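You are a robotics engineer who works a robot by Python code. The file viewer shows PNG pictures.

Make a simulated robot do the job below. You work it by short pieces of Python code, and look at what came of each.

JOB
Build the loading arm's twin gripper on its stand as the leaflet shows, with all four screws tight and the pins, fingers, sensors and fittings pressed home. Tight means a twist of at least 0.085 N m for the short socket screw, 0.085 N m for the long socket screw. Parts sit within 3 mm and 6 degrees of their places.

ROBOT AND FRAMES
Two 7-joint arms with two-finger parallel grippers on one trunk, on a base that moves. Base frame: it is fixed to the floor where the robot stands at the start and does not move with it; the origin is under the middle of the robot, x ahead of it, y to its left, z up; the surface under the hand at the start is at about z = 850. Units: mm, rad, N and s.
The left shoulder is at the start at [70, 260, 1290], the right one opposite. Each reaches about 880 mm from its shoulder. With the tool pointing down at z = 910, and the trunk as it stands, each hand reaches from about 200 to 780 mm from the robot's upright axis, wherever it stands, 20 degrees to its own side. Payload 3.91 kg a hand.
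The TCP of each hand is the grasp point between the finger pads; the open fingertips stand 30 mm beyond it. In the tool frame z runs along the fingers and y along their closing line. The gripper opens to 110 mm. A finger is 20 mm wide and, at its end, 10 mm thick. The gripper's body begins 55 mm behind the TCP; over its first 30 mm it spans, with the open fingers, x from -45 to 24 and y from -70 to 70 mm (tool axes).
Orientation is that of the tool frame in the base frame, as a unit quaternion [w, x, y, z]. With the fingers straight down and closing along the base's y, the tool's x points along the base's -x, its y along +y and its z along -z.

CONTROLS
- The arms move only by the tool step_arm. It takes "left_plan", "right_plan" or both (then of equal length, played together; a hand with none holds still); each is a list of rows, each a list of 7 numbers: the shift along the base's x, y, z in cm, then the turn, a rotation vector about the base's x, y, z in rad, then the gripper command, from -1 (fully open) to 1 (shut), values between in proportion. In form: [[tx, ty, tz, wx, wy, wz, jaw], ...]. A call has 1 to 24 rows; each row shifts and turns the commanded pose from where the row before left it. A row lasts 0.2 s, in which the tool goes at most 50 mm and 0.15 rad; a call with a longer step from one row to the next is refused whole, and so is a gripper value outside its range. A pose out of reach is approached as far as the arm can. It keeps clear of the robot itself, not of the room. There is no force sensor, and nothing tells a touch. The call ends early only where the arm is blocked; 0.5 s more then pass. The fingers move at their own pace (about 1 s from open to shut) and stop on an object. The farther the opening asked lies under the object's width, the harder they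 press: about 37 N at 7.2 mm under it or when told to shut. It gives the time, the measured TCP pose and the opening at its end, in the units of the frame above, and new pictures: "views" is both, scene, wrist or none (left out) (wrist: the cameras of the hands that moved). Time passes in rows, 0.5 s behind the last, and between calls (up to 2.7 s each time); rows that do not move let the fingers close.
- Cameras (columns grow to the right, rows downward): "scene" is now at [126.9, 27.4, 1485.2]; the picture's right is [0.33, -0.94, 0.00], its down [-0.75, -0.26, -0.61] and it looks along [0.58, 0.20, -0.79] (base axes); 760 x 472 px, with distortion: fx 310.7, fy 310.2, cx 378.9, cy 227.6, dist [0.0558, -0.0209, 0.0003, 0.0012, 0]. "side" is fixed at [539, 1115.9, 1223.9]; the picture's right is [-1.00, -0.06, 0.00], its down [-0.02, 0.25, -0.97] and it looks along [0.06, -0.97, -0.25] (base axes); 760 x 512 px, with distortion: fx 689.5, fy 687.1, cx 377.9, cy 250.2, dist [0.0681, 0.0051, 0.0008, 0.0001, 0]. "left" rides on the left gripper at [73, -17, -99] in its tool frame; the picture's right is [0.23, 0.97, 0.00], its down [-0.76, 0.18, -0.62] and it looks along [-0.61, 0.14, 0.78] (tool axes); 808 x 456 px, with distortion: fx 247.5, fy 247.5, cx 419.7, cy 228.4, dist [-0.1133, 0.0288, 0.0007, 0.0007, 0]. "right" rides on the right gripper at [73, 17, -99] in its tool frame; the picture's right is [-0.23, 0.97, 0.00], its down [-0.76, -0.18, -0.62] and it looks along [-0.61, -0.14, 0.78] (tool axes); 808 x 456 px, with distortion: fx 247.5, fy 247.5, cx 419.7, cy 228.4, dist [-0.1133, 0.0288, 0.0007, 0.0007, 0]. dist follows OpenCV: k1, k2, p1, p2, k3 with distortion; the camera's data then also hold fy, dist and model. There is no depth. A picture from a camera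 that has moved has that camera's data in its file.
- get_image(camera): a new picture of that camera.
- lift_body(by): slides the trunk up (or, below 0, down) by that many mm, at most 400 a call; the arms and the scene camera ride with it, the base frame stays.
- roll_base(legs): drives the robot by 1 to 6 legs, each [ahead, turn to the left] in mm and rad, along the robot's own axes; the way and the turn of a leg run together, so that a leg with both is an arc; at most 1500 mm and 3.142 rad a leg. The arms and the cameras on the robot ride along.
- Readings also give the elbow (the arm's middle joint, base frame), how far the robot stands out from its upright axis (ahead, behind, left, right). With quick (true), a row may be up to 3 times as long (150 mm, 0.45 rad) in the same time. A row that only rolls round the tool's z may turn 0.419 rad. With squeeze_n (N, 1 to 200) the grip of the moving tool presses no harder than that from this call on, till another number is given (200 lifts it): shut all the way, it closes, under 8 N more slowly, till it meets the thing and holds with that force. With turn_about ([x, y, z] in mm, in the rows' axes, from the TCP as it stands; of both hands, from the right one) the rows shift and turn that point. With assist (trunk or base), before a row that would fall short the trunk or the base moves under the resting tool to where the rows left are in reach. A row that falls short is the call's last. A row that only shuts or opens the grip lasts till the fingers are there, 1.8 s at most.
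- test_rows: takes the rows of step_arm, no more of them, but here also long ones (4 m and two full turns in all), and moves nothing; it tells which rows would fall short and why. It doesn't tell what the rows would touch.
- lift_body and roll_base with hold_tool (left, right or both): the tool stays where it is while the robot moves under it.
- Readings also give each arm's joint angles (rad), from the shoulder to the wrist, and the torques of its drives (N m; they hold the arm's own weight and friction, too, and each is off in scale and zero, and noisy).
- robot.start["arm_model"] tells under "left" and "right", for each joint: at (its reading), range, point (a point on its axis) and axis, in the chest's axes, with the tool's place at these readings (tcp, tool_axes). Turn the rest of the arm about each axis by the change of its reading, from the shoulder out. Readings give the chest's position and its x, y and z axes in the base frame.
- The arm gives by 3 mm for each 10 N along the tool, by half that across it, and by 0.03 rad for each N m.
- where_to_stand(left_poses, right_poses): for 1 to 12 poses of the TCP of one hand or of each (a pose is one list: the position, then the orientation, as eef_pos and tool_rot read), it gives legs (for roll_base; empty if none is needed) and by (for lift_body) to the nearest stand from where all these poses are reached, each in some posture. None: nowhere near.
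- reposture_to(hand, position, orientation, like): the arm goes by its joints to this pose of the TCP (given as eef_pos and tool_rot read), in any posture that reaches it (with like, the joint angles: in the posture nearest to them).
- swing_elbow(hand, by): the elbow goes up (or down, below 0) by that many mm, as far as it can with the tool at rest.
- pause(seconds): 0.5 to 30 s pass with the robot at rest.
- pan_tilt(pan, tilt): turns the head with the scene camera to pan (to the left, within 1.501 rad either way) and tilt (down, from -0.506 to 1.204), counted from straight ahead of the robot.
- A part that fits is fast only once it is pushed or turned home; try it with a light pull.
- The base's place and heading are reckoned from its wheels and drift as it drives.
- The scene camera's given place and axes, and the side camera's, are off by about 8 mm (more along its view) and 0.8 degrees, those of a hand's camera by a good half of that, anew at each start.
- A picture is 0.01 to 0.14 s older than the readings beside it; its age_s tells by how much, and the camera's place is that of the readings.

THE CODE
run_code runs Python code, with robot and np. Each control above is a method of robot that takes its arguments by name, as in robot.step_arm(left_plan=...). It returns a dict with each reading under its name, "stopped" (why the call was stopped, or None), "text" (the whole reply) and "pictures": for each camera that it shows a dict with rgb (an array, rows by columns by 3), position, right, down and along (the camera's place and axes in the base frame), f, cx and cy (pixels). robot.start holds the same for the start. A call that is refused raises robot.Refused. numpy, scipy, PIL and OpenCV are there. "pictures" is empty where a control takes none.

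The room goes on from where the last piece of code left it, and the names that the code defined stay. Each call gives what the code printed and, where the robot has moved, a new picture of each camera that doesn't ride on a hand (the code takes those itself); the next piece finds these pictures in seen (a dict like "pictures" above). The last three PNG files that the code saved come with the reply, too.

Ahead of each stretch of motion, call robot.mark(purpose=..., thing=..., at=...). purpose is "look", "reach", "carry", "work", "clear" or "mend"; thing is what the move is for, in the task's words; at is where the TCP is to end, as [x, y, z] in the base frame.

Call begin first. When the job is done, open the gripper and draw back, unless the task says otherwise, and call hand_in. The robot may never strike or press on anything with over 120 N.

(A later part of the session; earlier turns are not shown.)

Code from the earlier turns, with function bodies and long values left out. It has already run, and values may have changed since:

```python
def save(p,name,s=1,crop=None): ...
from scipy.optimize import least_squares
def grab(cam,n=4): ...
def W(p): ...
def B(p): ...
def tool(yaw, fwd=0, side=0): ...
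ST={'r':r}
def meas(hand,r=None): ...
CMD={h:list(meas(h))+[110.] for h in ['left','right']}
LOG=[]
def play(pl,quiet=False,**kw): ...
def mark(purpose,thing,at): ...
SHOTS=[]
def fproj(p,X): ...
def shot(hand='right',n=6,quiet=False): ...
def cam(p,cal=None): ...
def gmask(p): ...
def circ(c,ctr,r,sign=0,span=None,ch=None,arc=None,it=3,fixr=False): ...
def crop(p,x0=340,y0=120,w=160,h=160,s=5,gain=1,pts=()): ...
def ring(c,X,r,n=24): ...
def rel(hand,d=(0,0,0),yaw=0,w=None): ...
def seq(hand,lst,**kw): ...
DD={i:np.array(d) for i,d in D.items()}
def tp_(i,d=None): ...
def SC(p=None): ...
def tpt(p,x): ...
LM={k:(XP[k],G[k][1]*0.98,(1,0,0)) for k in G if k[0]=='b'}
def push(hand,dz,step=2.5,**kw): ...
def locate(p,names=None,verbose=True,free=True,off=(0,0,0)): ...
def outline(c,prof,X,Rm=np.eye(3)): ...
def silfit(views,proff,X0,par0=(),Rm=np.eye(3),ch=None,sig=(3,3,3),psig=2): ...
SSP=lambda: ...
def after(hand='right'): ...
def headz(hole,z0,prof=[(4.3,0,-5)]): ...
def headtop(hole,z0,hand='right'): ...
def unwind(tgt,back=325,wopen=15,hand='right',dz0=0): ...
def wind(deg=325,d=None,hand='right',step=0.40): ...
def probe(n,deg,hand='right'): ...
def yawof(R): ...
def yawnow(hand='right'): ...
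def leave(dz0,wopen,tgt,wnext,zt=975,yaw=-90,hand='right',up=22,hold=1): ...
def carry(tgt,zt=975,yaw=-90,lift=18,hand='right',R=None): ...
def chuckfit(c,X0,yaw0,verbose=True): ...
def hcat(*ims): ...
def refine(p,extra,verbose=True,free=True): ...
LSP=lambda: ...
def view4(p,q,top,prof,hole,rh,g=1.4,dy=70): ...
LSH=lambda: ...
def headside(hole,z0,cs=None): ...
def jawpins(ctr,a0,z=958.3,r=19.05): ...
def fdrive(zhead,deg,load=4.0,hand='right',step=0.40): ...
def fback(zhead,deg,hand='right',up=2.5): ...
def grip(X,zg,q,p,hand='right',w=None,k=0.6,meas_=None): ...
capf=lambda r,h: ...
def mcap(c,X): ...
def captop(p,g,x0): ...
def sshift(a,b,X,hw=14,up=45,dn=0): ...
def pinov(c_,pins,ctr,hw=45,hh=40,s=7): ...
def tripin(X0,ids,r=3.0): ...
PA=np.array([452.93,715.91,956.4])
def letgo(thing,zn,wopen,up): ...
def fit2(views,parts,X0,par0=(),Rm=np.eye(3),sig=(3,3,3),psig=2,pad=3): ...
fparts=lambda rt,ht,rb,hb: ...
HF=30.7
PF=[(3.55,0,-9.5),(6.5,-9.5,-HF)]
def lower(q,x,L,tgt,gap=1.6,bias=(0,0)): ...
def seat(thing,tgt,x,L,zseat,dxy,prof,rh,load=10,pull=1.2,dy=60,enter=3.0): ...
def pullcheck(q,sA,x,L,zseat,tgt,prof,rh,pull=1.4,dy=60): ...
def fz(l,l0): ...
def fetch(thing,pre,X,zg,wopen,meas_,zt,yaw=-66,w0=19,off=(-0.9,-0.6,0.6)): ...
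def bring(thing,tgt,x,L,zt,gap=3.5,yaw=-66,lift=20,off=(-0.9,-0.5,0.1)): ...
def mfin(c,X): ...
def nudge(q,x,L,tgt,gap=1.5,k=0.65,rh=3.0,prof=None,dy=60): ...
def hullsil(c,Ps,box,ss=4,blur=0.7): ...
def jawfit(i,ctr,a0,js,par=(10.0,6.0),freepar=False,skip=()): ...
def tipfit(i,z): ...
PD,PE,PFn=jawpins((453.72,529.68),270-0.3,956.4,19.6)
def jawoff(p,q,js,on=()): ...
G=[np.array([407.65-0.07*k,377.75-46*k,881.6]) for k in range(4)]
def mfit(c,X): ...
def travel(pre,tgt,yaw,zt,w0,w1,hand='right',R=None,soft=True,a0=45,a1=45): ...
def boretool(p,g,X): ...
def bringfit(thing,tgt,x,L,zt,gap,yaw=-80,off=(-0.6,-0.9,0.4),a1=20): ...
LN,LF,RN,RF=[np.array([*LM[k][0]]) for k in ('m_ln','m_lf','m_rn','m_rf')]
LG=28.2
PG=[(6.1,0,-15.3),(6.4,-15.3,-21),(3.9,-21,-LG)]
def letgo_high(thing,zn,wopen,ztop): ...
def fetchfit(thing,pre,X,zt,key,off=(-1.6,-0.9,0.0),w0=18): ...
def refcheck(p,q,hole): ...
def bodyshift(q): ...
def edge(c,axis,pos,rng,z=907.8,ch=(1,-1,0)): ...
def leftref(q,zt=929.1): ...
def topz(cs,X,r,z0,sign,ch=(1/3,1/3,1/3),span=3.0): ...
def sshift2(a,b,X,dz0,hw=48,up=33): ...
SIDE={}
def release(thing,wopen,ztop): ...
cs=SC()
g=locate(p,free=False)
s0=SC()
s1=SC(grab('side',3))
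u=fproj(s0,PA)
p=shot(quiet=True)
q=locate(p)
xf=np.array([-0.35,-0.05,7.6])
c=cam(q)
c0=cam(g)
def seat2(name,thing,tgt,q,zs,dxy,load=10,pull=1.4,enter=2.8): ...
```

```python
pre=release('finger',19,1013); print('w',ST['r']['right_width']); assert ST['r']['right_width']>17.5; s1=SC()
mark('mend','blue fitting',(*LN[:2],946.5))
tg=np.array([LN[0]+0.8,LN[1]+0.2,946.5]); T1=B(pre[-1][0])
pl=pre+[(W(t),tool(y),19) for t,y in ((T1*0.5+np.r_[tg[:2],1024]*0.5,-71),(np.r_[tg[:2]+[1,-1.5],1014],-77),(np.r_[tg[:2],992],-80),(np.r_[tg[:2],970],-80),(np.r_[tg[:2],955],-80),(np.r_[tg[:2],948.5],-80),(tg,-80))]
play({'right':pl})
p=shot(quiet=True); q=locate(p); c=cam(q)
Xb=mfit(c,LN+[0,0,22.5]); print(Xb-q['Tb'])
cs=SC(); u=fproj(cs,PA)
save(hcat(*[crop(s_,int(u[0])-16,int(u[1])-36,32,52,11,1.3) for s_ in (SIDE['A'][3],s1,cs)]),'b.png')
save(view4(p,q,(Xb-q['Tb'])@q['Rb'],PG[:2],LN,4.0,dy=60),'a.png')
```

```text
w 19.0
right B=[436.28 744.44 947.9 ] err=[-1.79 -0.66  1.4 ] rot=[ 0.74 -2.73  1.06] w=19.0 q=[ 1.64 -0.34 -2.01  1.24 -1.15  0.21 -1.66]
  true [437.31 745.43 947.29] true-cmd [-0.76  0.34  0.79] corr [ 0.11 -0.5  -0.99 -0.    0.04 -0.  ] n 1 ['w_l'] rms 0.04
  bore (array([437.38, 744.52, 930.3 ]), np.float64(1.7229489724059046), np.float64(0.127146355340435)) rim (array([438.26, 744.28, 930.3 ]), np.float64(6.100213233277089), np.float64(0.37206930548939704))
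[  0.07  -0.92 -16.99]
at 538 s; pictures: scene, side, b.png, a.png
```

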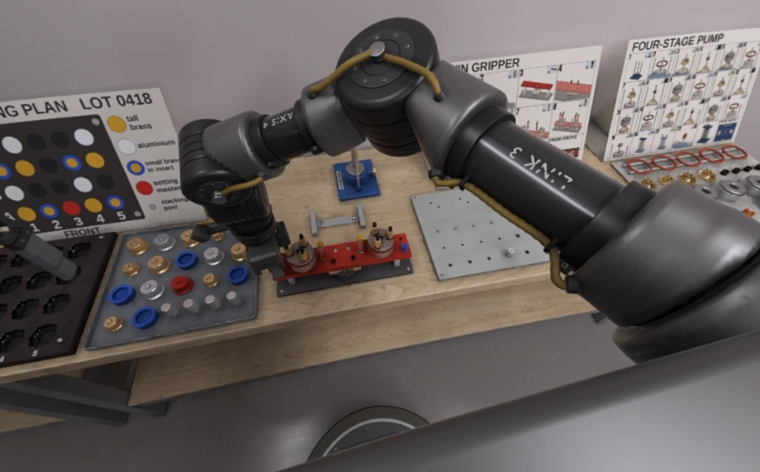

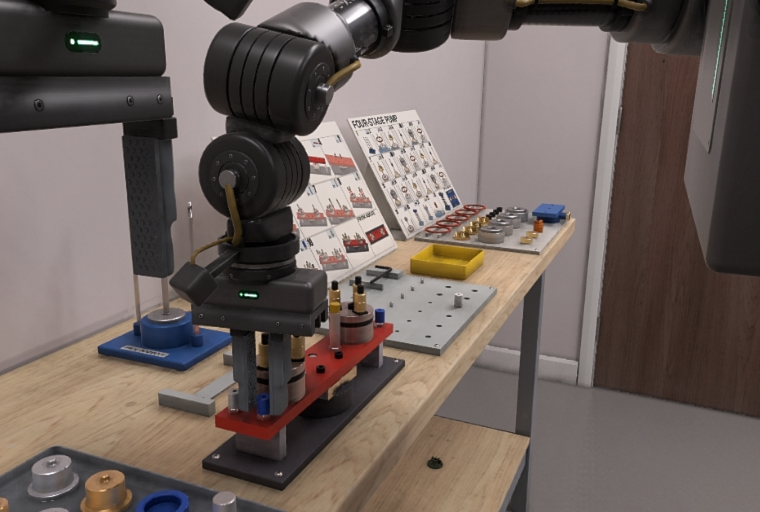

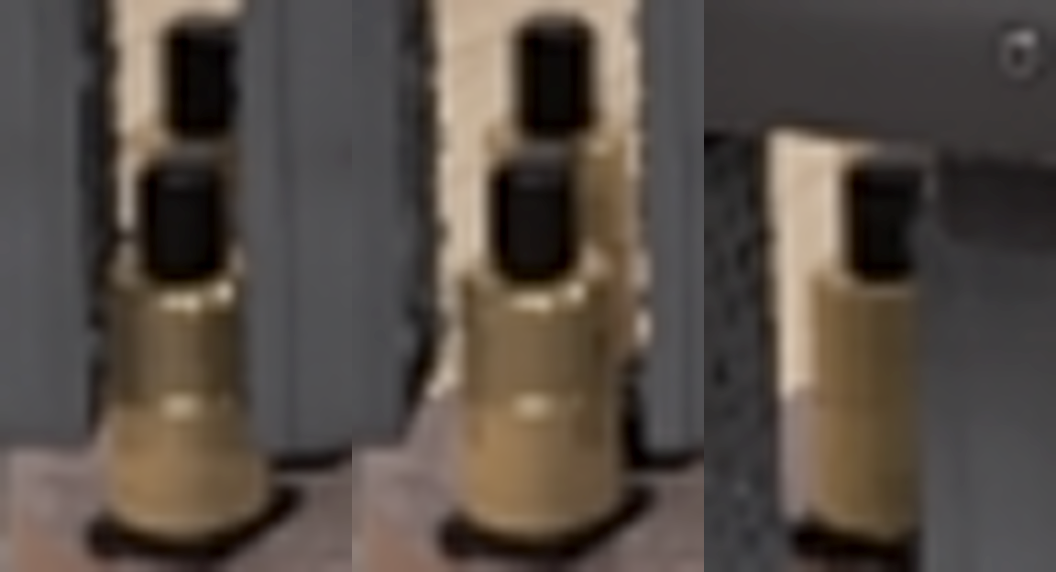

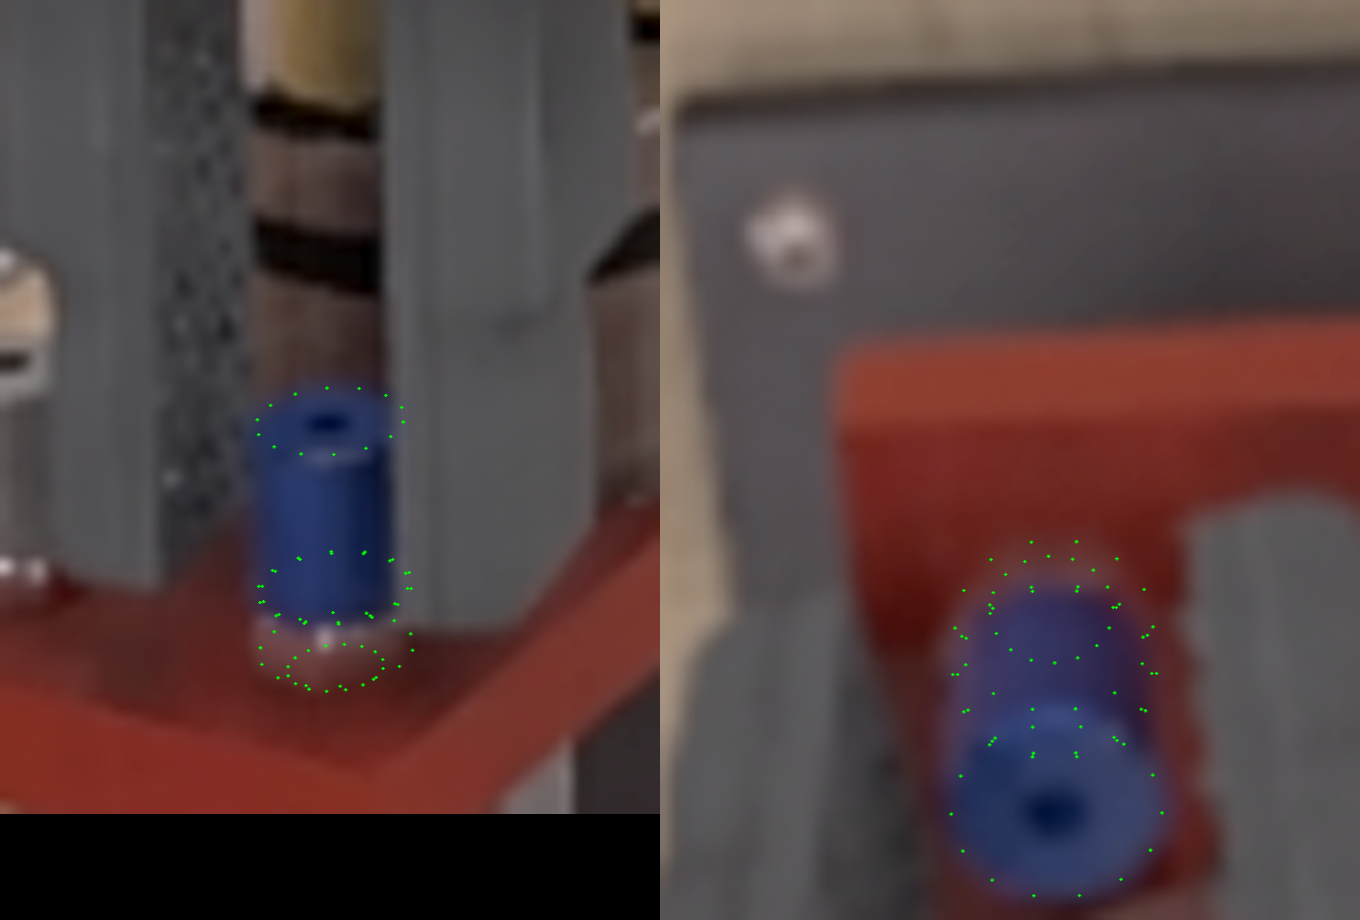

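```python
seq('right',[(None,None,0)],quiet=True)
p=shot(quiet=True); g=locate(p,free=False); xg=(LN+[0,0,22.5]-g['Tb'])@g['Rb']; print(xg,boretool(p,g,LN+[0,0,22.5]),'w',p['w'],'tq',ST['r']['right_joint torques'][0])
push('right',7.6,step=2.6,quiet=True)
p=shot(quiet=True); q=locate(p); print('offset',tpt(q,xg+[0,0,LG])-LN,'tq',ST['r']['right_joint torques'][0])
save(view4(p,q,xg,PG,LN,4.0,dy=60),'a.png')
```

```text
true [437.33 746.25 947.78] true-cmd [-0.74  1.15  1.28] corr [-0.08  0.16 -0.32  0.02  0.03  0.02] n 1 ['w_l'] rms 0.03
[-1.29 -0.29 17.49] [-0.51 -0.09 17.48] w 10.7 tq 21.03
  true [437.18 745.46 954.47] true-cmd [-0.9   0.37  0.37] corr [ 0.21 -0.69 -0.44 -0.01  0.05 -0.01] n 1 ['w_l'] rms 0.04
offset [-0.07 -0.83  0.99] tq 21.09
at 539 s; pictures: scene, side, a.png
```

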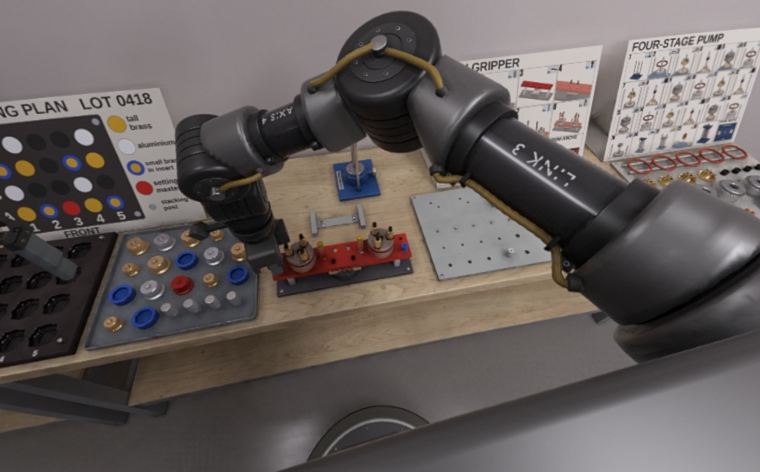

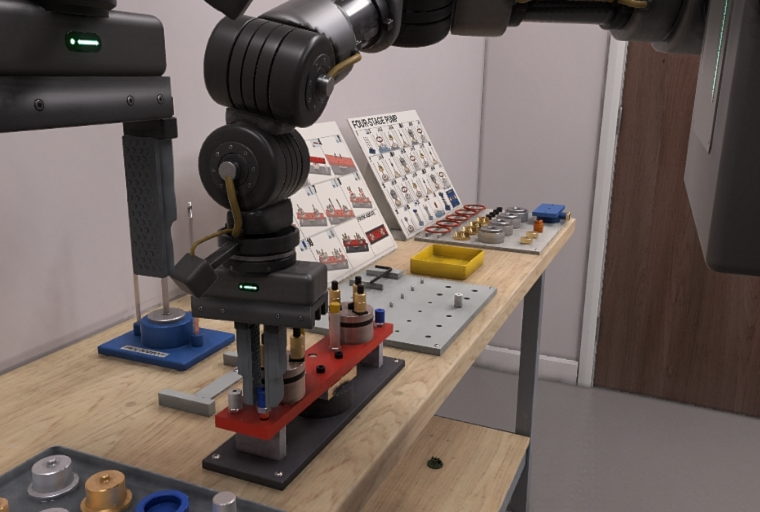

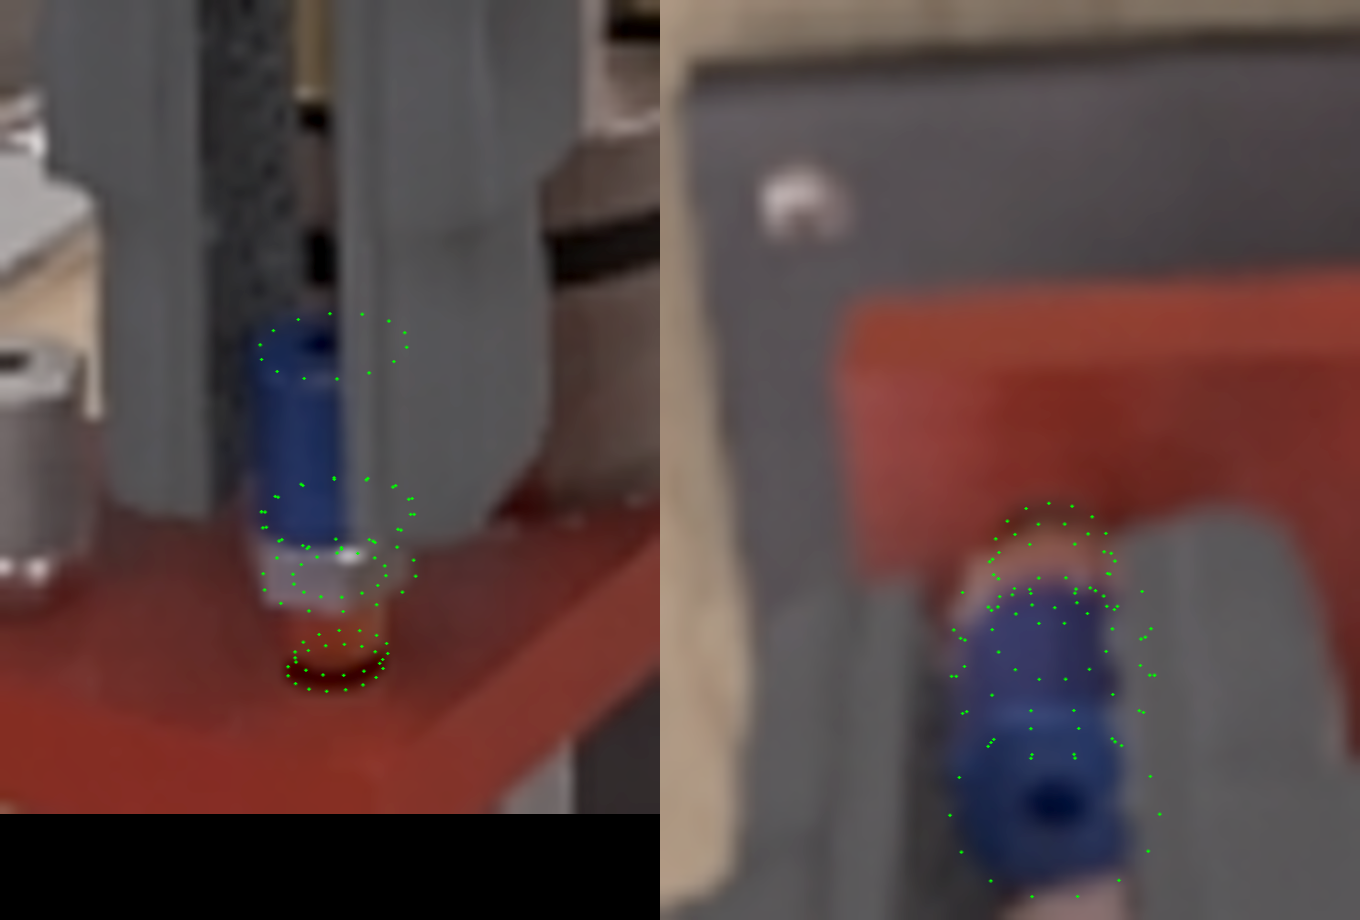

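```python
zn=seat2('bl','blue fitting',LN,q,907.8+21.2+17.5,(0.1,0.1),pull=1.2)
```

```text
entered: read z - cmd 3.0 tq free [21.09, 18.79]
pressed tq 11.85
hand sank [ 0.92 -9.03] true z 945.79 (planned 946.50) read 946.7999999999998
pull tq 23.85 hand moved in pull [-0.8  -0.04] after easing [-0.35 -0.02] tq 20.34
at 543 s; pictures: scene, side, a.png
```

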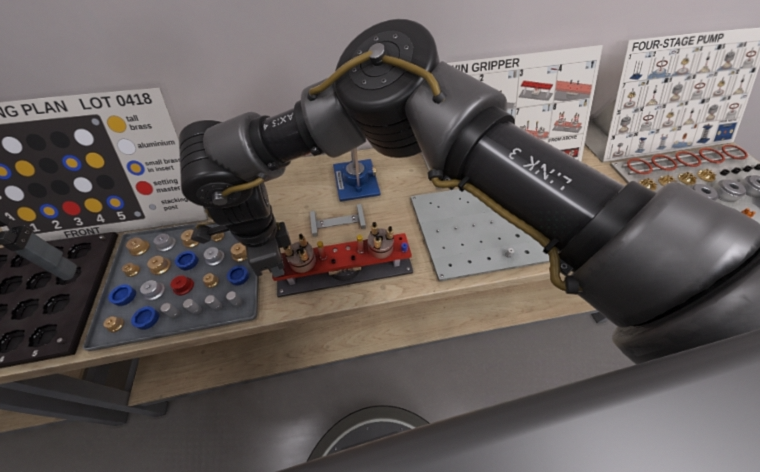

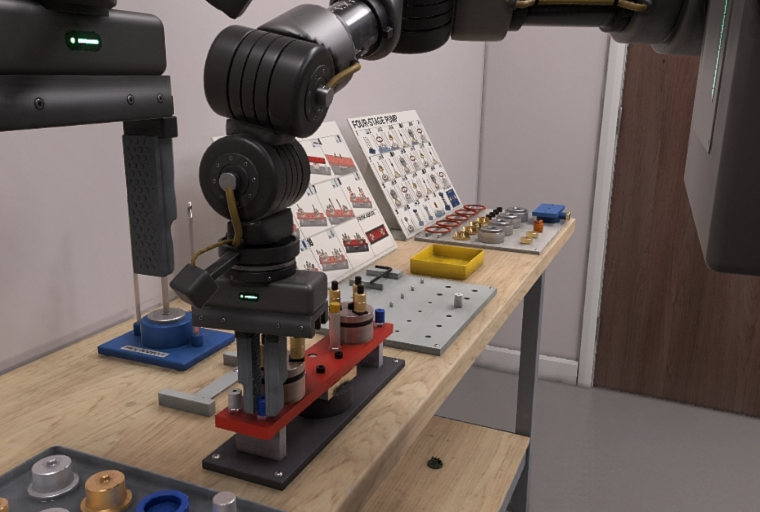

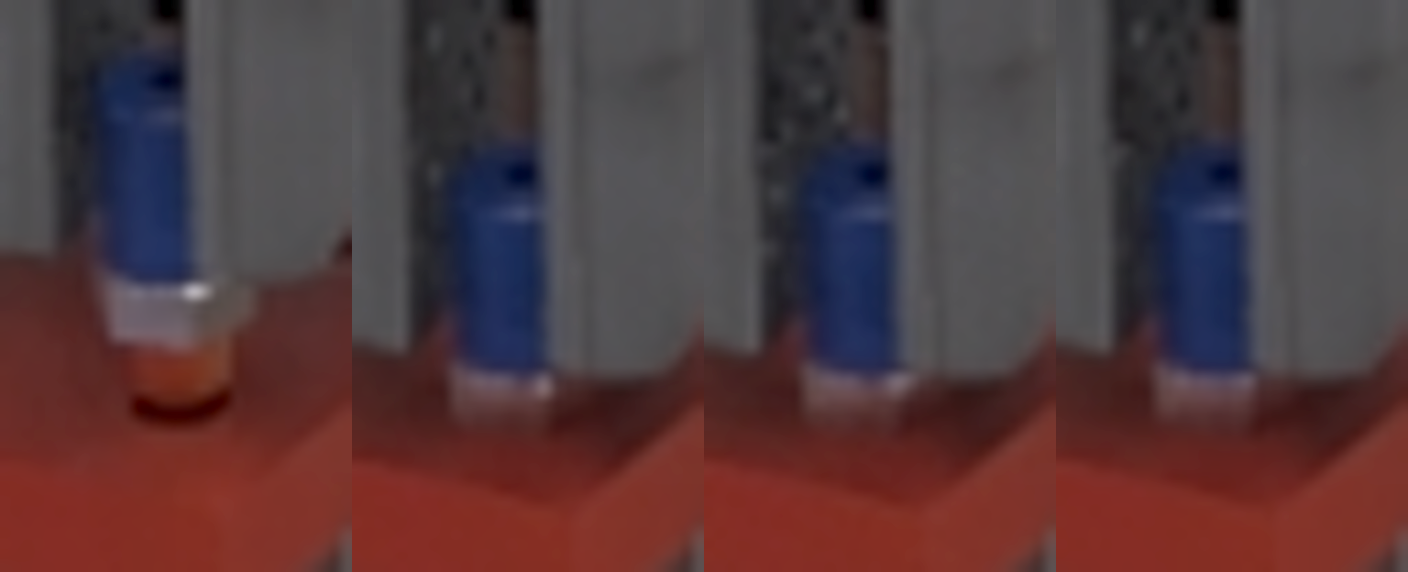

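```python
pre=release('blue fitting',18,1013); print('w',ST['r']['right_width']); assert ST['r']['right_width']>16.5
p,g,xg=fetchfit('white fitting',pre,G[3],1020,'white2',off=(-0.8,0.0,0.8))
cs=SC(); u=fproj(cs,LN); ib=hcat(*[crop(s_,int(u[0])-42,int(u[1])-36,60,52,9,1.3) for s_ in (SIDE['bl'][3],cs)])
LM.pop('m_rf')
p,q=bringfit('white fitting',RF,xg,LG,975,gap=5.5,off=(-0.5,-0.4,0.1),a1=40)
e=bodyshift(q); o=tpt(q,xg+[0,0,LG])-RF; print('offset',o[:2]-e,o[2])
print('blue bore',circ(cam(q),RN+[0,0,21.2],1.6,sign=1,span=1.0,ch=(0,0,1))[0]-RN)
save(view4(p,q,xg,PG,RF,4.0,dy=60),'a.png'); save(ib,'c.png')
```

```text
w 18.6
right B=[407.55 240.41 897.1 ] err=[-0.69  0.66 -0.1 ] rot=[ 2.47 -3.73  3.87] w=21.4 q=[ 1.58  0.99 -2.12  1.97 -1.06 -0.19 -2.34]
  bore (array([407.32, 239.37, 881.6 ]), np.float64(1.586950870437386), np.float64(0.13314014956443765)) rim (array([407.58, 239.58, 881.6 ]), np.float64(6.100108094225201), np.float64(0.17173958100107464))
  before shutting, off by [ 0.28  0.53 -1.25]
  true [407.57 240.13 896.46] true-cmd [-0.67  0.38 -0.74] corr [ 0.61 -0.08 -0.51  0.04  0.87  2.08] n 4 ['t_pin1', 't_d3', 't_d4', 't_ls1'] rms 0.08
  part in tool [-0.31 -0.2  14.85] [-0.77 -0.4  14.85] w 11.6
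right B=[468.08 482.51 957.2 ] err=[-1.79  0.88  0.95] rot=[ 2.47 -3.73  3.87] w=11.6 q=[ 1.65  0.36 -1.96  1.82 -1.2  -0.01 -1.83]
  true [468.57 482.02 956.47] true-cmd [-1.31  0.4   0.21] corr [ 0.88  0.17 -2.8   0.4   0.49  0.16] n 2 ['t_d1', 't_d2'] rms 0.11
  offset [-0.67  0.83  5.61]
  seen shifts [[1.08, -0.81], [1.32, -0.06], [0.58, -0.85], [1.46, -0.8]]
offset [-1.87  1.63] 5.612088675318546
blue bore [ 0.81  0.21 21.2 ]
at 552 s; pictures: scene, side, b.png, a.png, c.png
```

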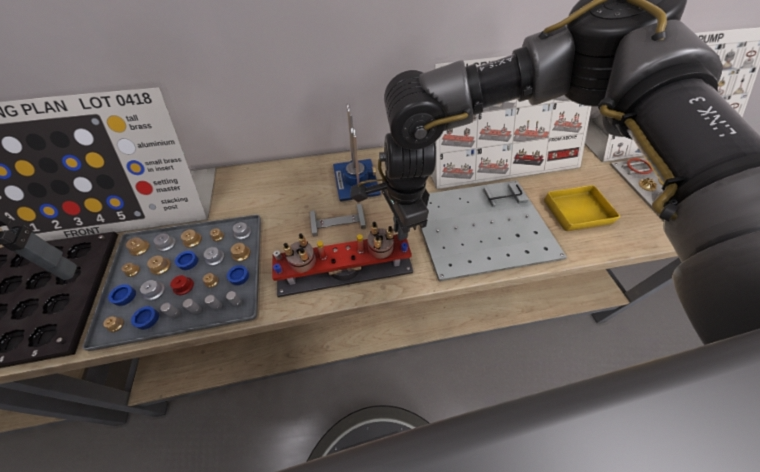

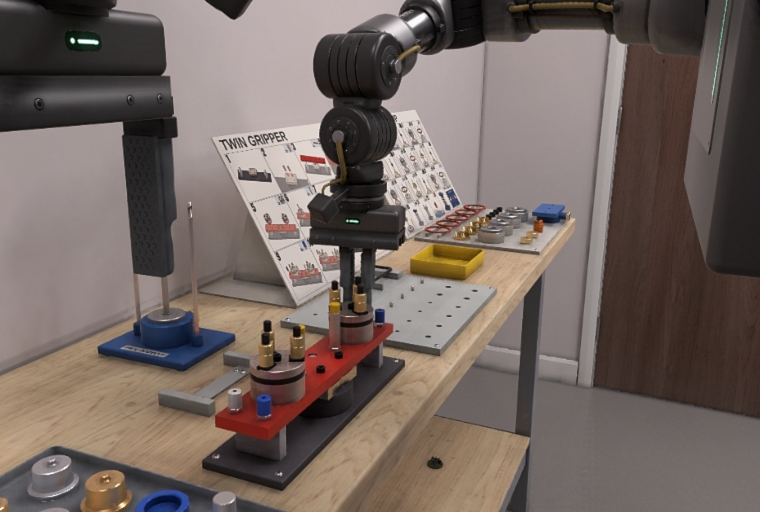

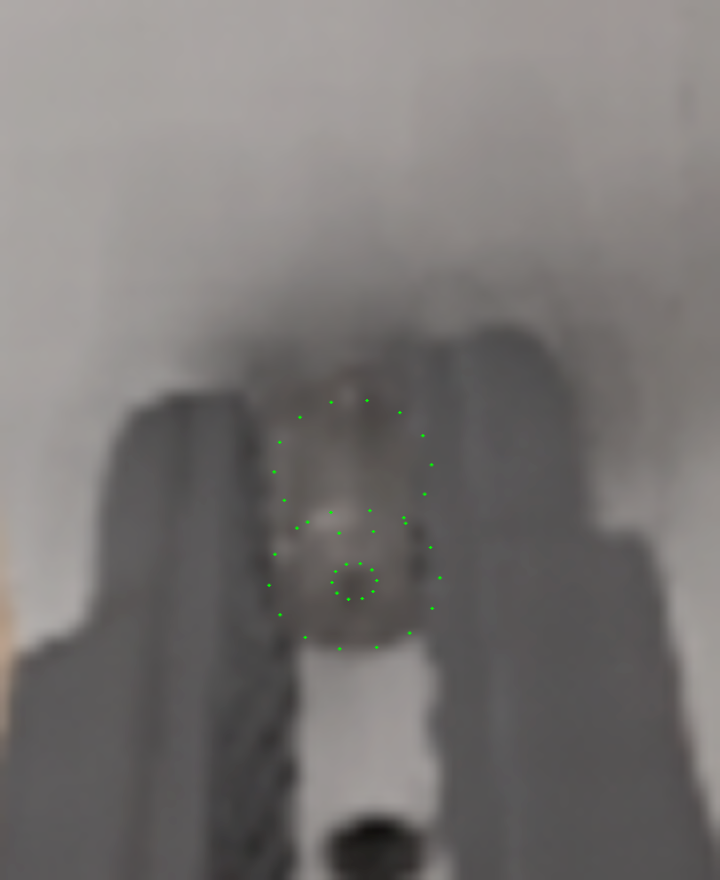

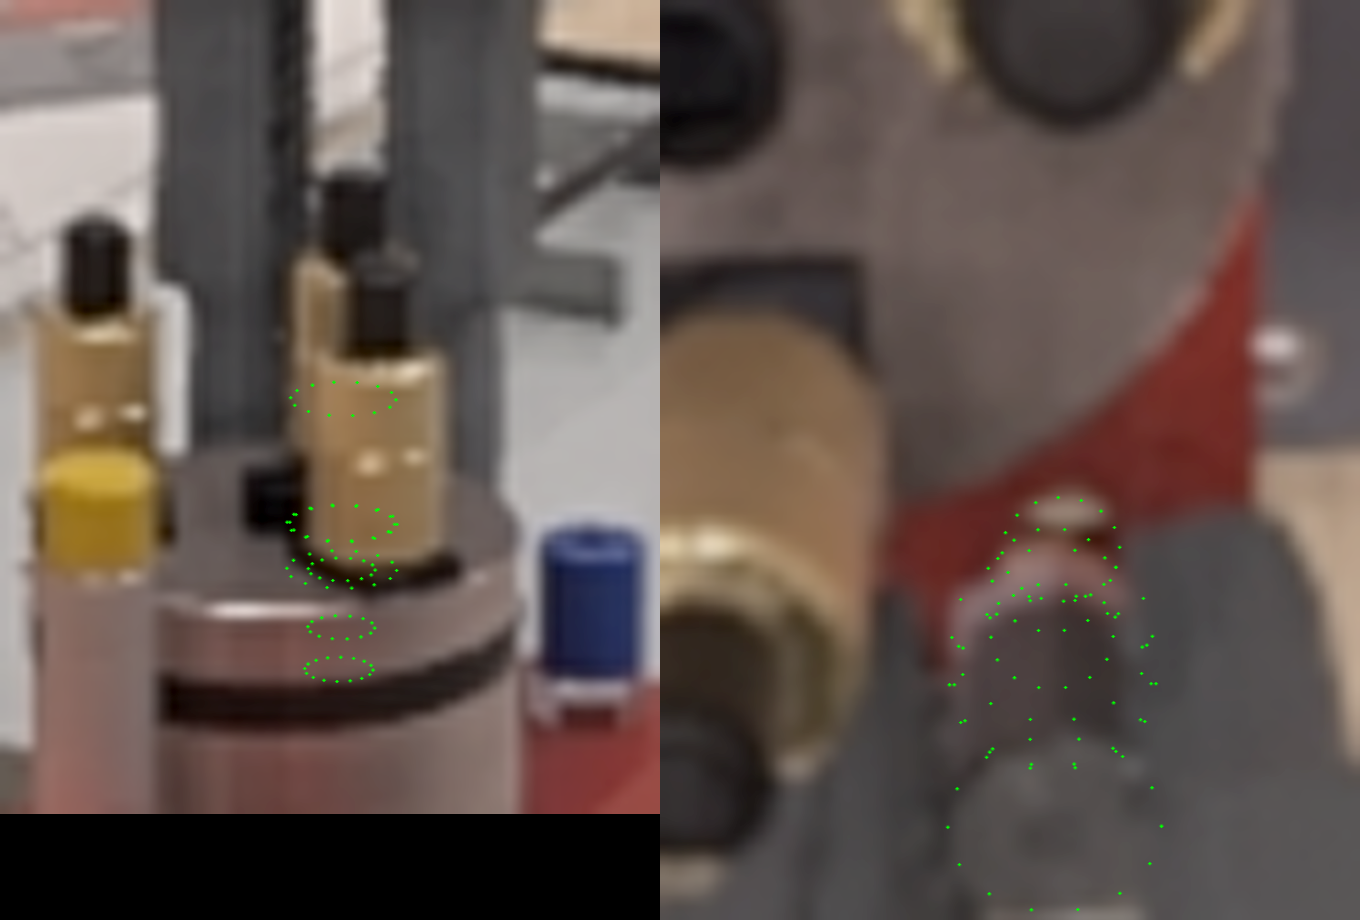

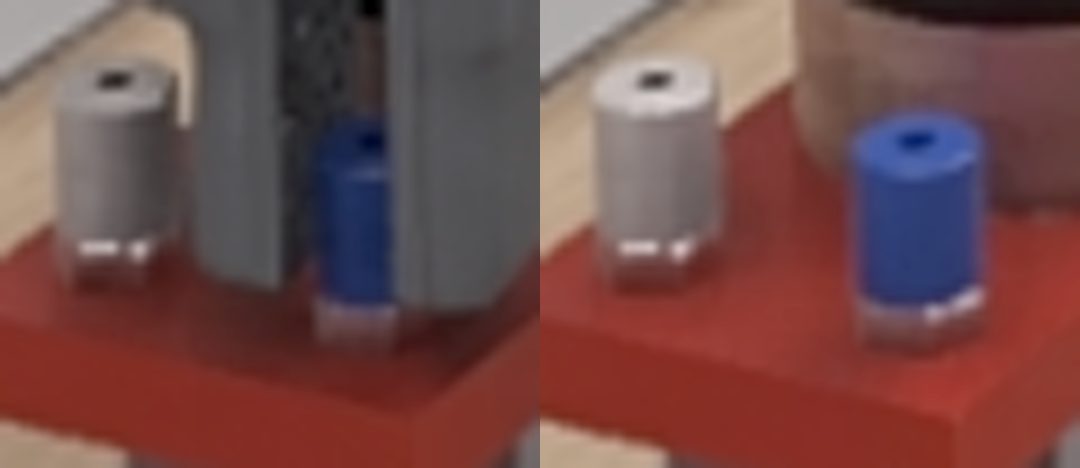

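```python
def locate_r(p):
    i=p['id']; dc=B(p['cmd'][0])-p['Tb']; pri=lambda d:np.r_[d[:3]/1.2,(d[:3]-dc)/1.5,d[3:]/1.5]
    for it in range(2):
        c=cam(tp_(i)); C=np.array([453.72,529.68,943.8]); Xs=[C]; A=[circ(c,C,27,sign=0,ch=(1,-1,0),span=2.5)[0]]; sg=[0.4]
        for X in (PD,PE,PFn):
            Xs.append(np.r_[X[:2],978.0]); A.append(silfit([c],lambda:[(3.55,0,-8)],Xs[-1],(),ch=(1,0,0),sig=(3,3,0.003))[0]); sg.append(0.7)
        Xs.append(RN+[0,-0.2,21.2]); A.append(circ(c,Xs[-1],1.6,sign=1,span=1.2,ch=(0,0,1))[0]); sg.append(0.25)
        Xs=np.array(Xs); uv=fproj(c,np.array(A)); sg=np.array(sg)[:,None]
        s=least_squares(lambda d:np.r_[((fproj(cam(tp_(i,d)),Xs)-uv)/sg).ravel(),pri(d)],DD[i],loss='soft_l1',f_scale=2); DD[i]=s.x
    q=tp_(i); print('  true',q['Tb'],'true-cmd',q['Tb']-B(p['cmd'][0]),'corr',s.x,'res',np.round(fproj(cam(q),Xs)-uv,2).tolist()); return q
q=locate_r(p); print('offset',tpt(q,xg+[0,0,LG])-RF, 'hole',circ(cam(q),RF,4,sign=0,ch=(0,1,0),arc=(50,130),fixr=True,span=1.5)[0]-RF)
save(view4(p,q,xg,PG,RF,4.0,dy=60),'a.png')
```

```text
true [468.08 483.5  958.89] true-cmd [-1.79  1.88  2.63] corr [ 0.4   1.65 -0.38 -1.08 -0.46  1.32] res [[-0.38, -0.16], [-0.66, -0.08], [-0.39, -0.8], [0.1, -0.3], [0.5, 0.37]]
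offset [-1.11  2.25  8.03] hole [-0.   0.2  0. ]
at 552 s; pictures: a.png
```

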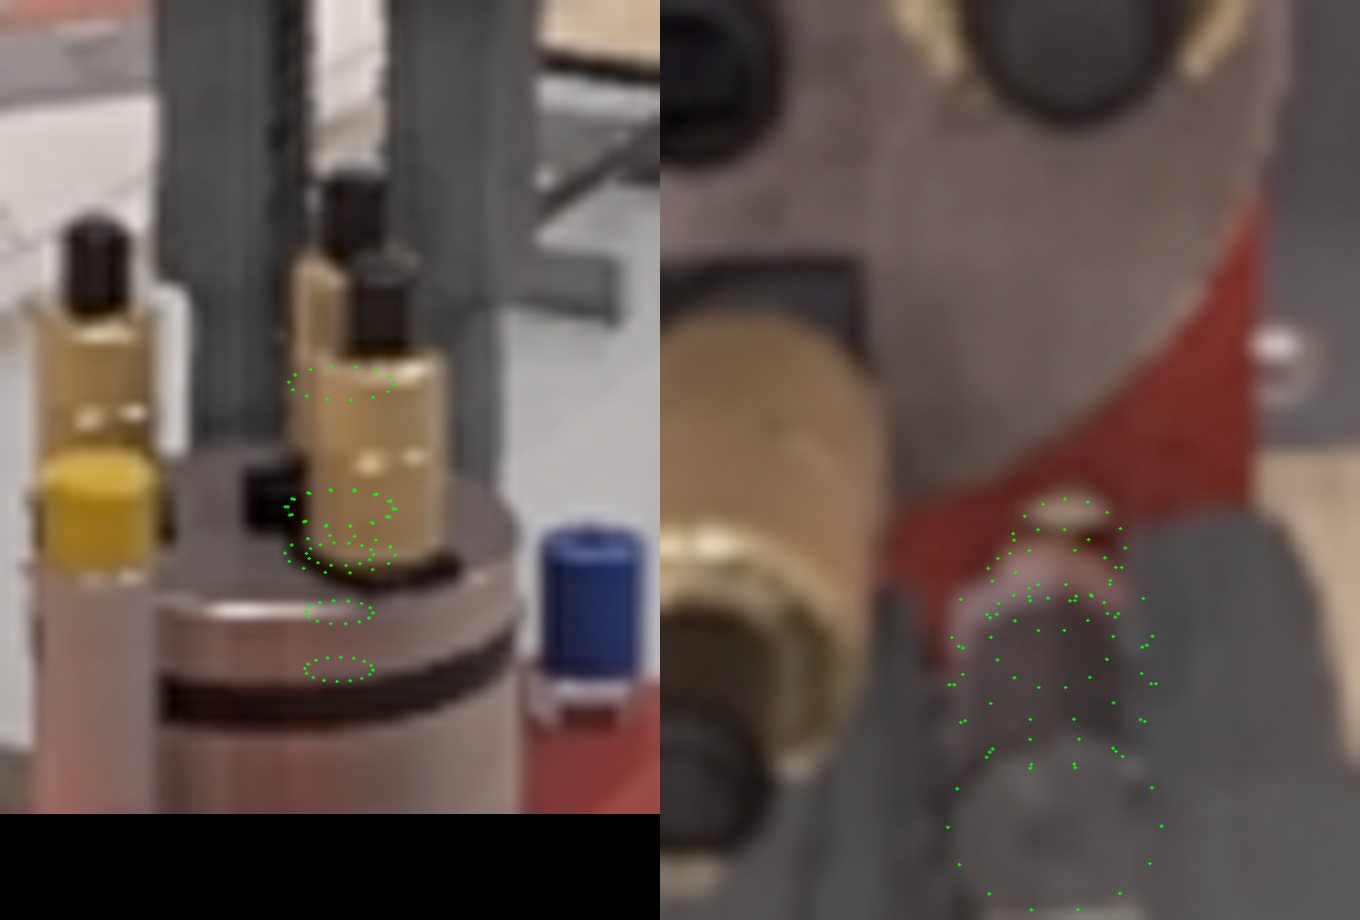

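```python
seq('right',[rel('right',(0.6,-1.5,-2.2)),rel('right',(0.6,-1.5,-4.2))],quiet=True)
p=shot(quiet=True); q=locate(p,verbose=False); q=locate_r(p); print('offset',tpt(q,xg+[0,0,LG])-RF, 'hole',circ(cam(q),RF,4,sign=0,ch=(0,1,0),arc=(50,130),fixr=True,span=1.5)[0]-RF, 'read',B(meas('right')[0])-B(CMD['right'][0]))
save(view4(p,q,xg,PG,RF,4.0,dy=60),'a.png')
```

```text
true [468.58 480.87 952.93] true-cmd [-1.89  0.75  0.87] corr [-0.06  0.62 -0.29  1.22  0.66 -1.87] res [[0.62, 0.4], [0.07, 1.64], [0.97, -0.34], [-0.19, 0.36], [-1.38, -0.82]]
offset [-0.8  -0.19  2.07] hole [-0.09 -0.95  0.  ] read [-2.13  0.24  2.35]
at 553 s; pictures: scene, side, a.png
```

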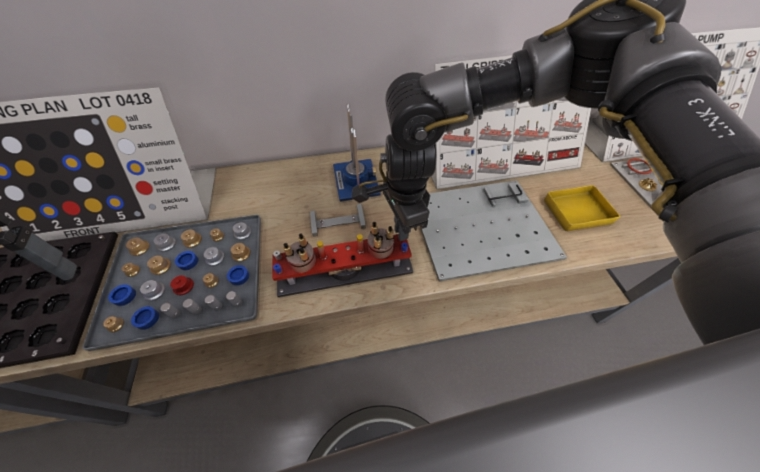

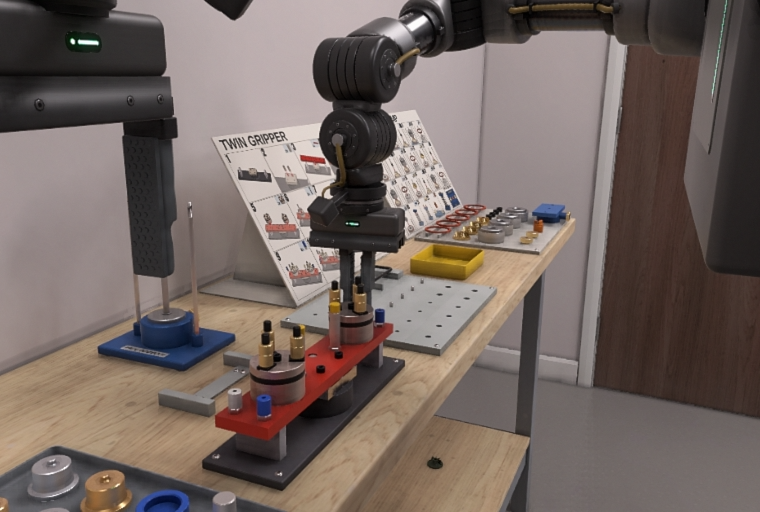

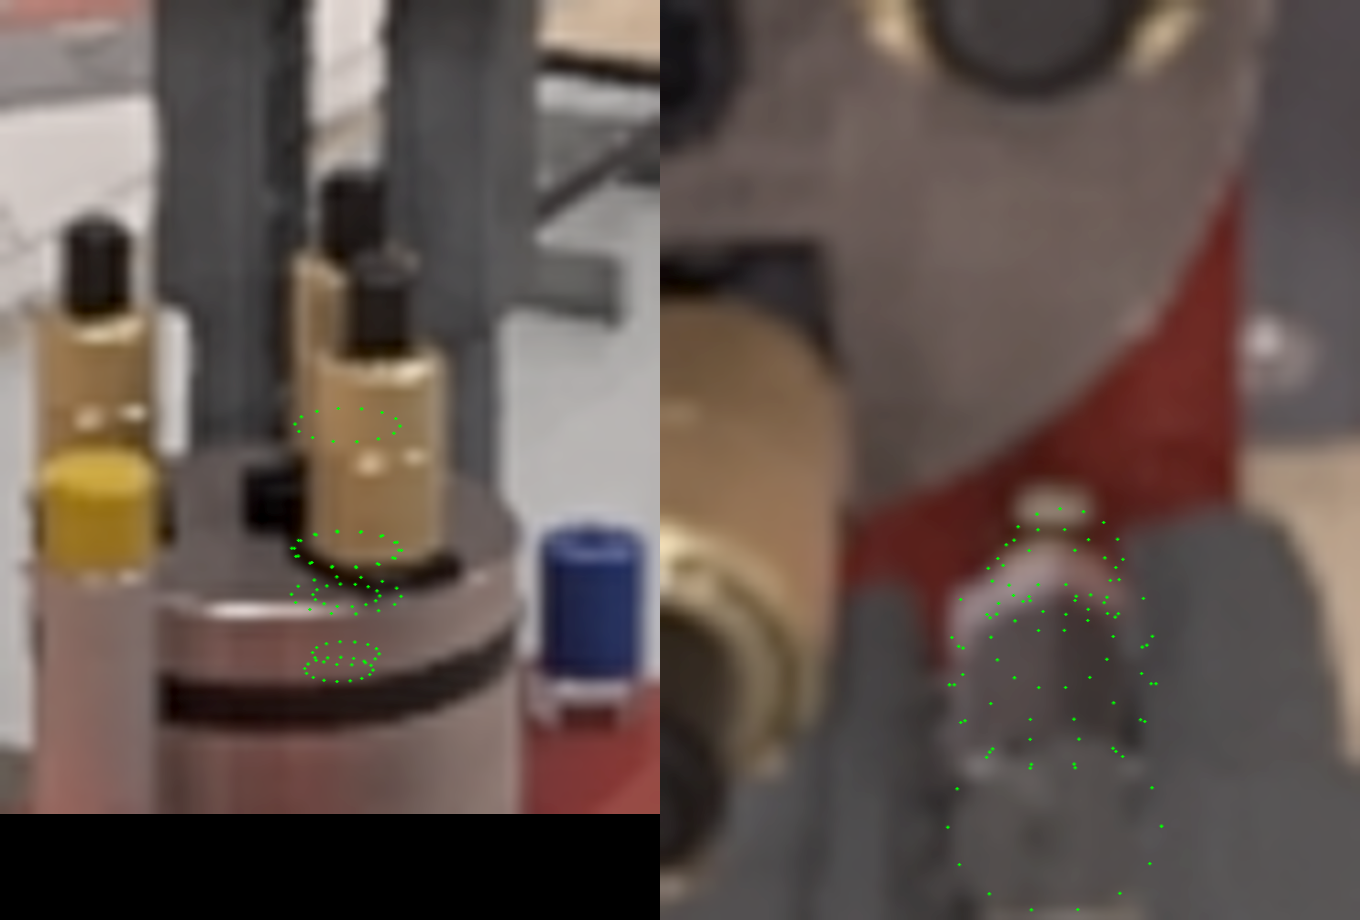

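```python
def locate_r2(p,starts,verbose=True):
    i=p['id']; dc=B(p['cmd'][0])-p['Tb']; pri=lambda d:np.r_[d[:3]/1.5,(d[:3]-dc)/2,d[3:]/1.5]; res=[]
    for st in starts:
        d0=np.r_[dc+st,0,0,0]
        for it in range(3):
            c=cam(tp_(i,d0)); C=np.array([453.72,529.68,943.8]); Xs=[C]; A=[circ(c,C,27,sign=0,ch=(1,-1,0),span=2.5)[0]]; sg=[0.4]
            for X in (PD,PE,PFn):
                Xs.append(np.r_[X[:2],978.0]); A.append(silfit([c],lambda:[(3.55,0,-8)],Xs[-1],(),ch=(1,0,0),sig=(3,3,0.003))[0]); sg.append(0.7)
            Xs.append(RN+[0,0,21.2]); A.append(silfit([dict(c,mask=gmask(p))],lambda:[(6.1,0,-15.3)],Xs[-1],(),ch=(-1,0,1),sig=(3,3,0.003))[0]); sg.append(0.4)
            Xs=np.array(Xs); uv=fproj(c,np.array(A)); sg=np.array(sg)[:,None]
            s=least_squares(lambda d:np.r_[((fproj(cam(tp_(i,d)),Xs)-uv)/sg).ravel(),pri(d)],d0,loss='soft_l1',f_scale=2); d0=s.x
        res.append((s.cost,d0)); q=tp_(i,d0); print('  cost %.1f'%s.cost,q['Tb'],'res',np.round(fproj(cam(q),Xs)-uv,1).tolist())
    DD[i]=min(res,key=lambda r:r[0])[1]; return tp_(i)
q0=locate_r2(SHOTS[p['id']-1],[(-1.5,1.8,2.5)]); print('before',tpt(q0,xg+[0,0,LG])-RF)
q=locate_r2(p,[(-1,0,2),(-1.5,-0.5,2.5)]); print('offset',tpt(q,xg+[0,0,LG])-RF, 'hole',circ(cam(q),RF,4,sign=-1,ch=(0,1,0),arc=(55,125),fixr=True,span=1.8)[0]-RF)
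c=cam(q); save(crop(p,345,105,130,115,8,1.3,[ring(c,RF,4,16),ring(c,(453.72,529.68,943.8),27,50),ring(c,RN+[0,0,21.2],6.1),ring(c,RN+[0,0,21.2],1.6,8)]+[ring(c,np.r_[X[:2],977],3.55,16) for X in (PD,PE,PFn)]+outline(c,PG[2:],tpt(q,xg))),'a.png')
```

```text
cost 7.0 [467.87 483.39 958.01] res [[-0.3, 0.2], [-0.4, 0.7], [0.1, -0.5], [-0.3, -0.1], [1.1, -0.4]]
before [-1.32  2.19  7.15]
  cost 7.7 [469.07 480.98 953.57] res [[-0.1, 0.2], [-0.7, 0.9], [-0.0, -0.5], [-0.5, -0.0], [1.4, -0.4]]
  cost 7.7 [469.07 480.98 953.59] res [[-0.1, 0.2], [-0.6, 1.0], [-0.1, -0.5], [-0.5, -0.0], [1.4, -0.5]]
offset [-0.25 -0.12  2.71] hole [-0.17  1.    0.  ]
at 553 s; pictures: a.png
```

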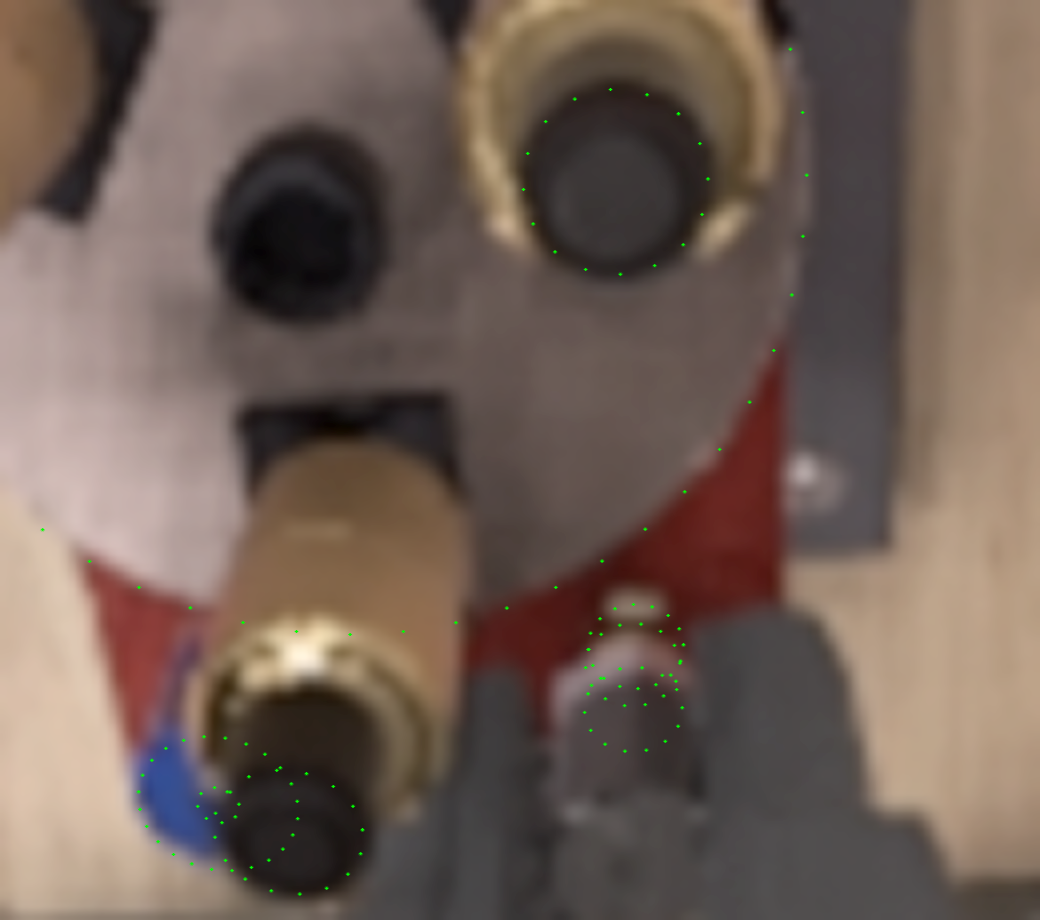

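```python
def locate_r3(p,st=(0,0,0)):
    i=p['id']; dc=B(p['cmd'][0])-p['Tb']; pri=lambda d:np.r_[d[:3]/1.2,(d[:3]-dc)/[2,2,3],d[3:]/1.3]; d0=DD[i].copy()
    for it in range(3):
        c=cam(tp_(i,d0)); C=np.array([453.72,529.68,943.8]); Xs=[C]; A=[circ(c,C,27,sign=0,ch=(1,-1,0),span=2.5)[0]]; sg=[0.4]
        for X in (PD,PE,PFn):
            Xs.append(np.r_[X[:2],978.0]); A.append(silfit([c],lambda:[(3.55,0,-8)],Xs[-1],(),ch=(1,0,0),sig=(3,3,0.003))[0]); sg.append(0.6)
        Xs=np.array(Xs); uv=fproj(c,np.array(A)); sg=np.array(sg)[:,None]
        s=least_squares(lambda d:np.r_[((fproj(cam(tp_(i,d)),Xs)-uv)/sg).ravel(),pri(d)],d0,loss='soft_l1',f_scale=2); d0=s.x
    DD[i]=d0; q=tp_(i); print(i,q['Tb'],'res',np.round(fproj(cam(q),Xs)-uv,1).tolist()); return q
for s_ in SHOTS:
    if s_['hand']=='right' and s_['id']>160 and abs(s_['Tb'][1]-481)<5:
        q_=locate_r3(s_); H=RN if s_['Tb'][0]<450 else RF; x_=np.array([-0.13,-0.1,16.65]) if H is RN else xg
        print('    offset',tpt(q_,x_+[0,0,LG])-H,'hole edge',(circ(cam(q_),H,4,sign=-1,ch=(0,1,0),arc=(55,125),fixr=True,span=1.8)[0]-H)[:2])
q=tp_(p['id'])
```

```text
167 [437.11 481.26 958.47] res [[0.3, 0.2], [-0.2, 0.4], [-0.2, 0.1], [-0.2, -0.8]]
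    offset [-0.2   0.28  5.82] hole edge [-0.26  0.81]
168 [437.73 481.45 955.16] res [[0.2, 0.1], [-0.1, 0.6], [-0.2, -0.0], [-0.1, -0.6]]
    offset [0.4  0.45 2.51] hole edge [-0.09  0.68]
169 [437.07 481.36 942.95] res [[0.4, -0.0], [-0.5, 0.4], [-0.3, -0.1], [0.0, -0.1]]
    offset [-0.09  0.28 -9.7 ] hole edge [1.14 6.16]
170 [437.25 481.43 942.7 ] res [[0.6, 0.0], [-0.4, 0.2], [-0.3, -0.1], [-0.2, -0.1]]
    offset [-0.16  0.46 -9.95] hole edge [0.72 6.87]
183 [467.83 483.57 958.68] res [[-0.1, 0.2], [-0.1, 0.2], [0.1, -0.6], [0.1, -0.1]]
    offset [-1.39  2.35  7.83] hole edge [-0.25  0.4 ]
184 [469.03 481.1  954.12] res [[0.2, 0.1], [-0.3, 0.5], [-0.1, -0.6], [0.0, -0.0]]
    offset [-0.32 -0.03  3.26] hole edge [-0.25  0.8 ]
at 553 s; pictures: none, as the robot has not moved
```

```python
zs=907.8+21.2+xg[2]; sH=SC(); Xb=q['Tb']+[0,0,60]; tq0=[l['right_joint torques'][0] for l in LOG[-2:]]
mark('work','white fitting',(*RF[:2],zs)); T0=B(CMD['right'][0]); xy=T0[:2]+[0.1,0.35]; z1=zs+1.2
seq('right',[((*xy,z),None,None) for z in np.linspace(T0[2]-0.8,z1,4)],quiet=True)
zm=B(meas('right')[0])[2]; print('entered: read z - cmd %.1f'%(zm-z1),'tq',tq0,ST['r']['right_joint torques'][0])
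assert zm-z1<4.2
zb=zs-11
seq('right',[((*xy,z),None,None) for z in list(np.linspace(z1,zb,5)[1:])+[zb]],quiet=True)
print('pressed tq',ST['r']['right_joint torques'][0]); sP=SC(grab('side',3)); dz=sshift2(sH,sP,Xb,zs-q['Tb'][2]); zn=q['Tb'][2]+dz[1]/1.04; print('hand sank',dz,'true z %.2f (planned %.2f)'%(zn,zs),'read',B(meas('right')[0])[2])
pP=shot(quiet=True,n=2)
assert abs(zn-zs+1)<3.5
seq('right',[((*xy,z),None,None) for z in np.linspace(zb,zn+0.3,4)[1:]],quiet=True); t1=ST['r']['right_joint torques'][0]; print('pull tq',t1)
if t1-np.mean(tq0)<1.2:
    seq('right',[((*xy,zn+0.3+min(1.6,(1.9-(t1-np.mean(tq0)))*0.9)),None,None)],quiet=True); print('pull tq',ST['r']['right_joint torques'][0],B(CMD['right'][0]))
sU=SC(grab('side',2)); pU=shot(quiet=True,n=2)
seq('right',[rel('right',(0,0,-2.2))],quiet=True); sN=SC(); pN=shot(quiet=True)
Xp=Xb+[0,0,dz[1]]; print('hand moved in pull',sshift2(sP,sU,Xp,0),'after easing',sshift2(sP,sN,Xp,0),'tq',ST['r']['right_joint torques'][0])
save(hcat(*[crop(p_,385,150,70,75,6,1.4) for p_ in (p,pP,pU,pN)]),'a.png')
```

```text
entered: read z - cmd 1.5 tq [22.23, 22.28] 21.71
pressed tq 12.94
hand sank [  0.16 -11.79] true z 942.78 (planned 943.85) read 943.4999999999999
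pull tq 24.11
hand moved in pull [-0.42  0.06] after easing [-0.32  0.05] tq 20.82
at 557 s; pictures: scene, side, a.png
```

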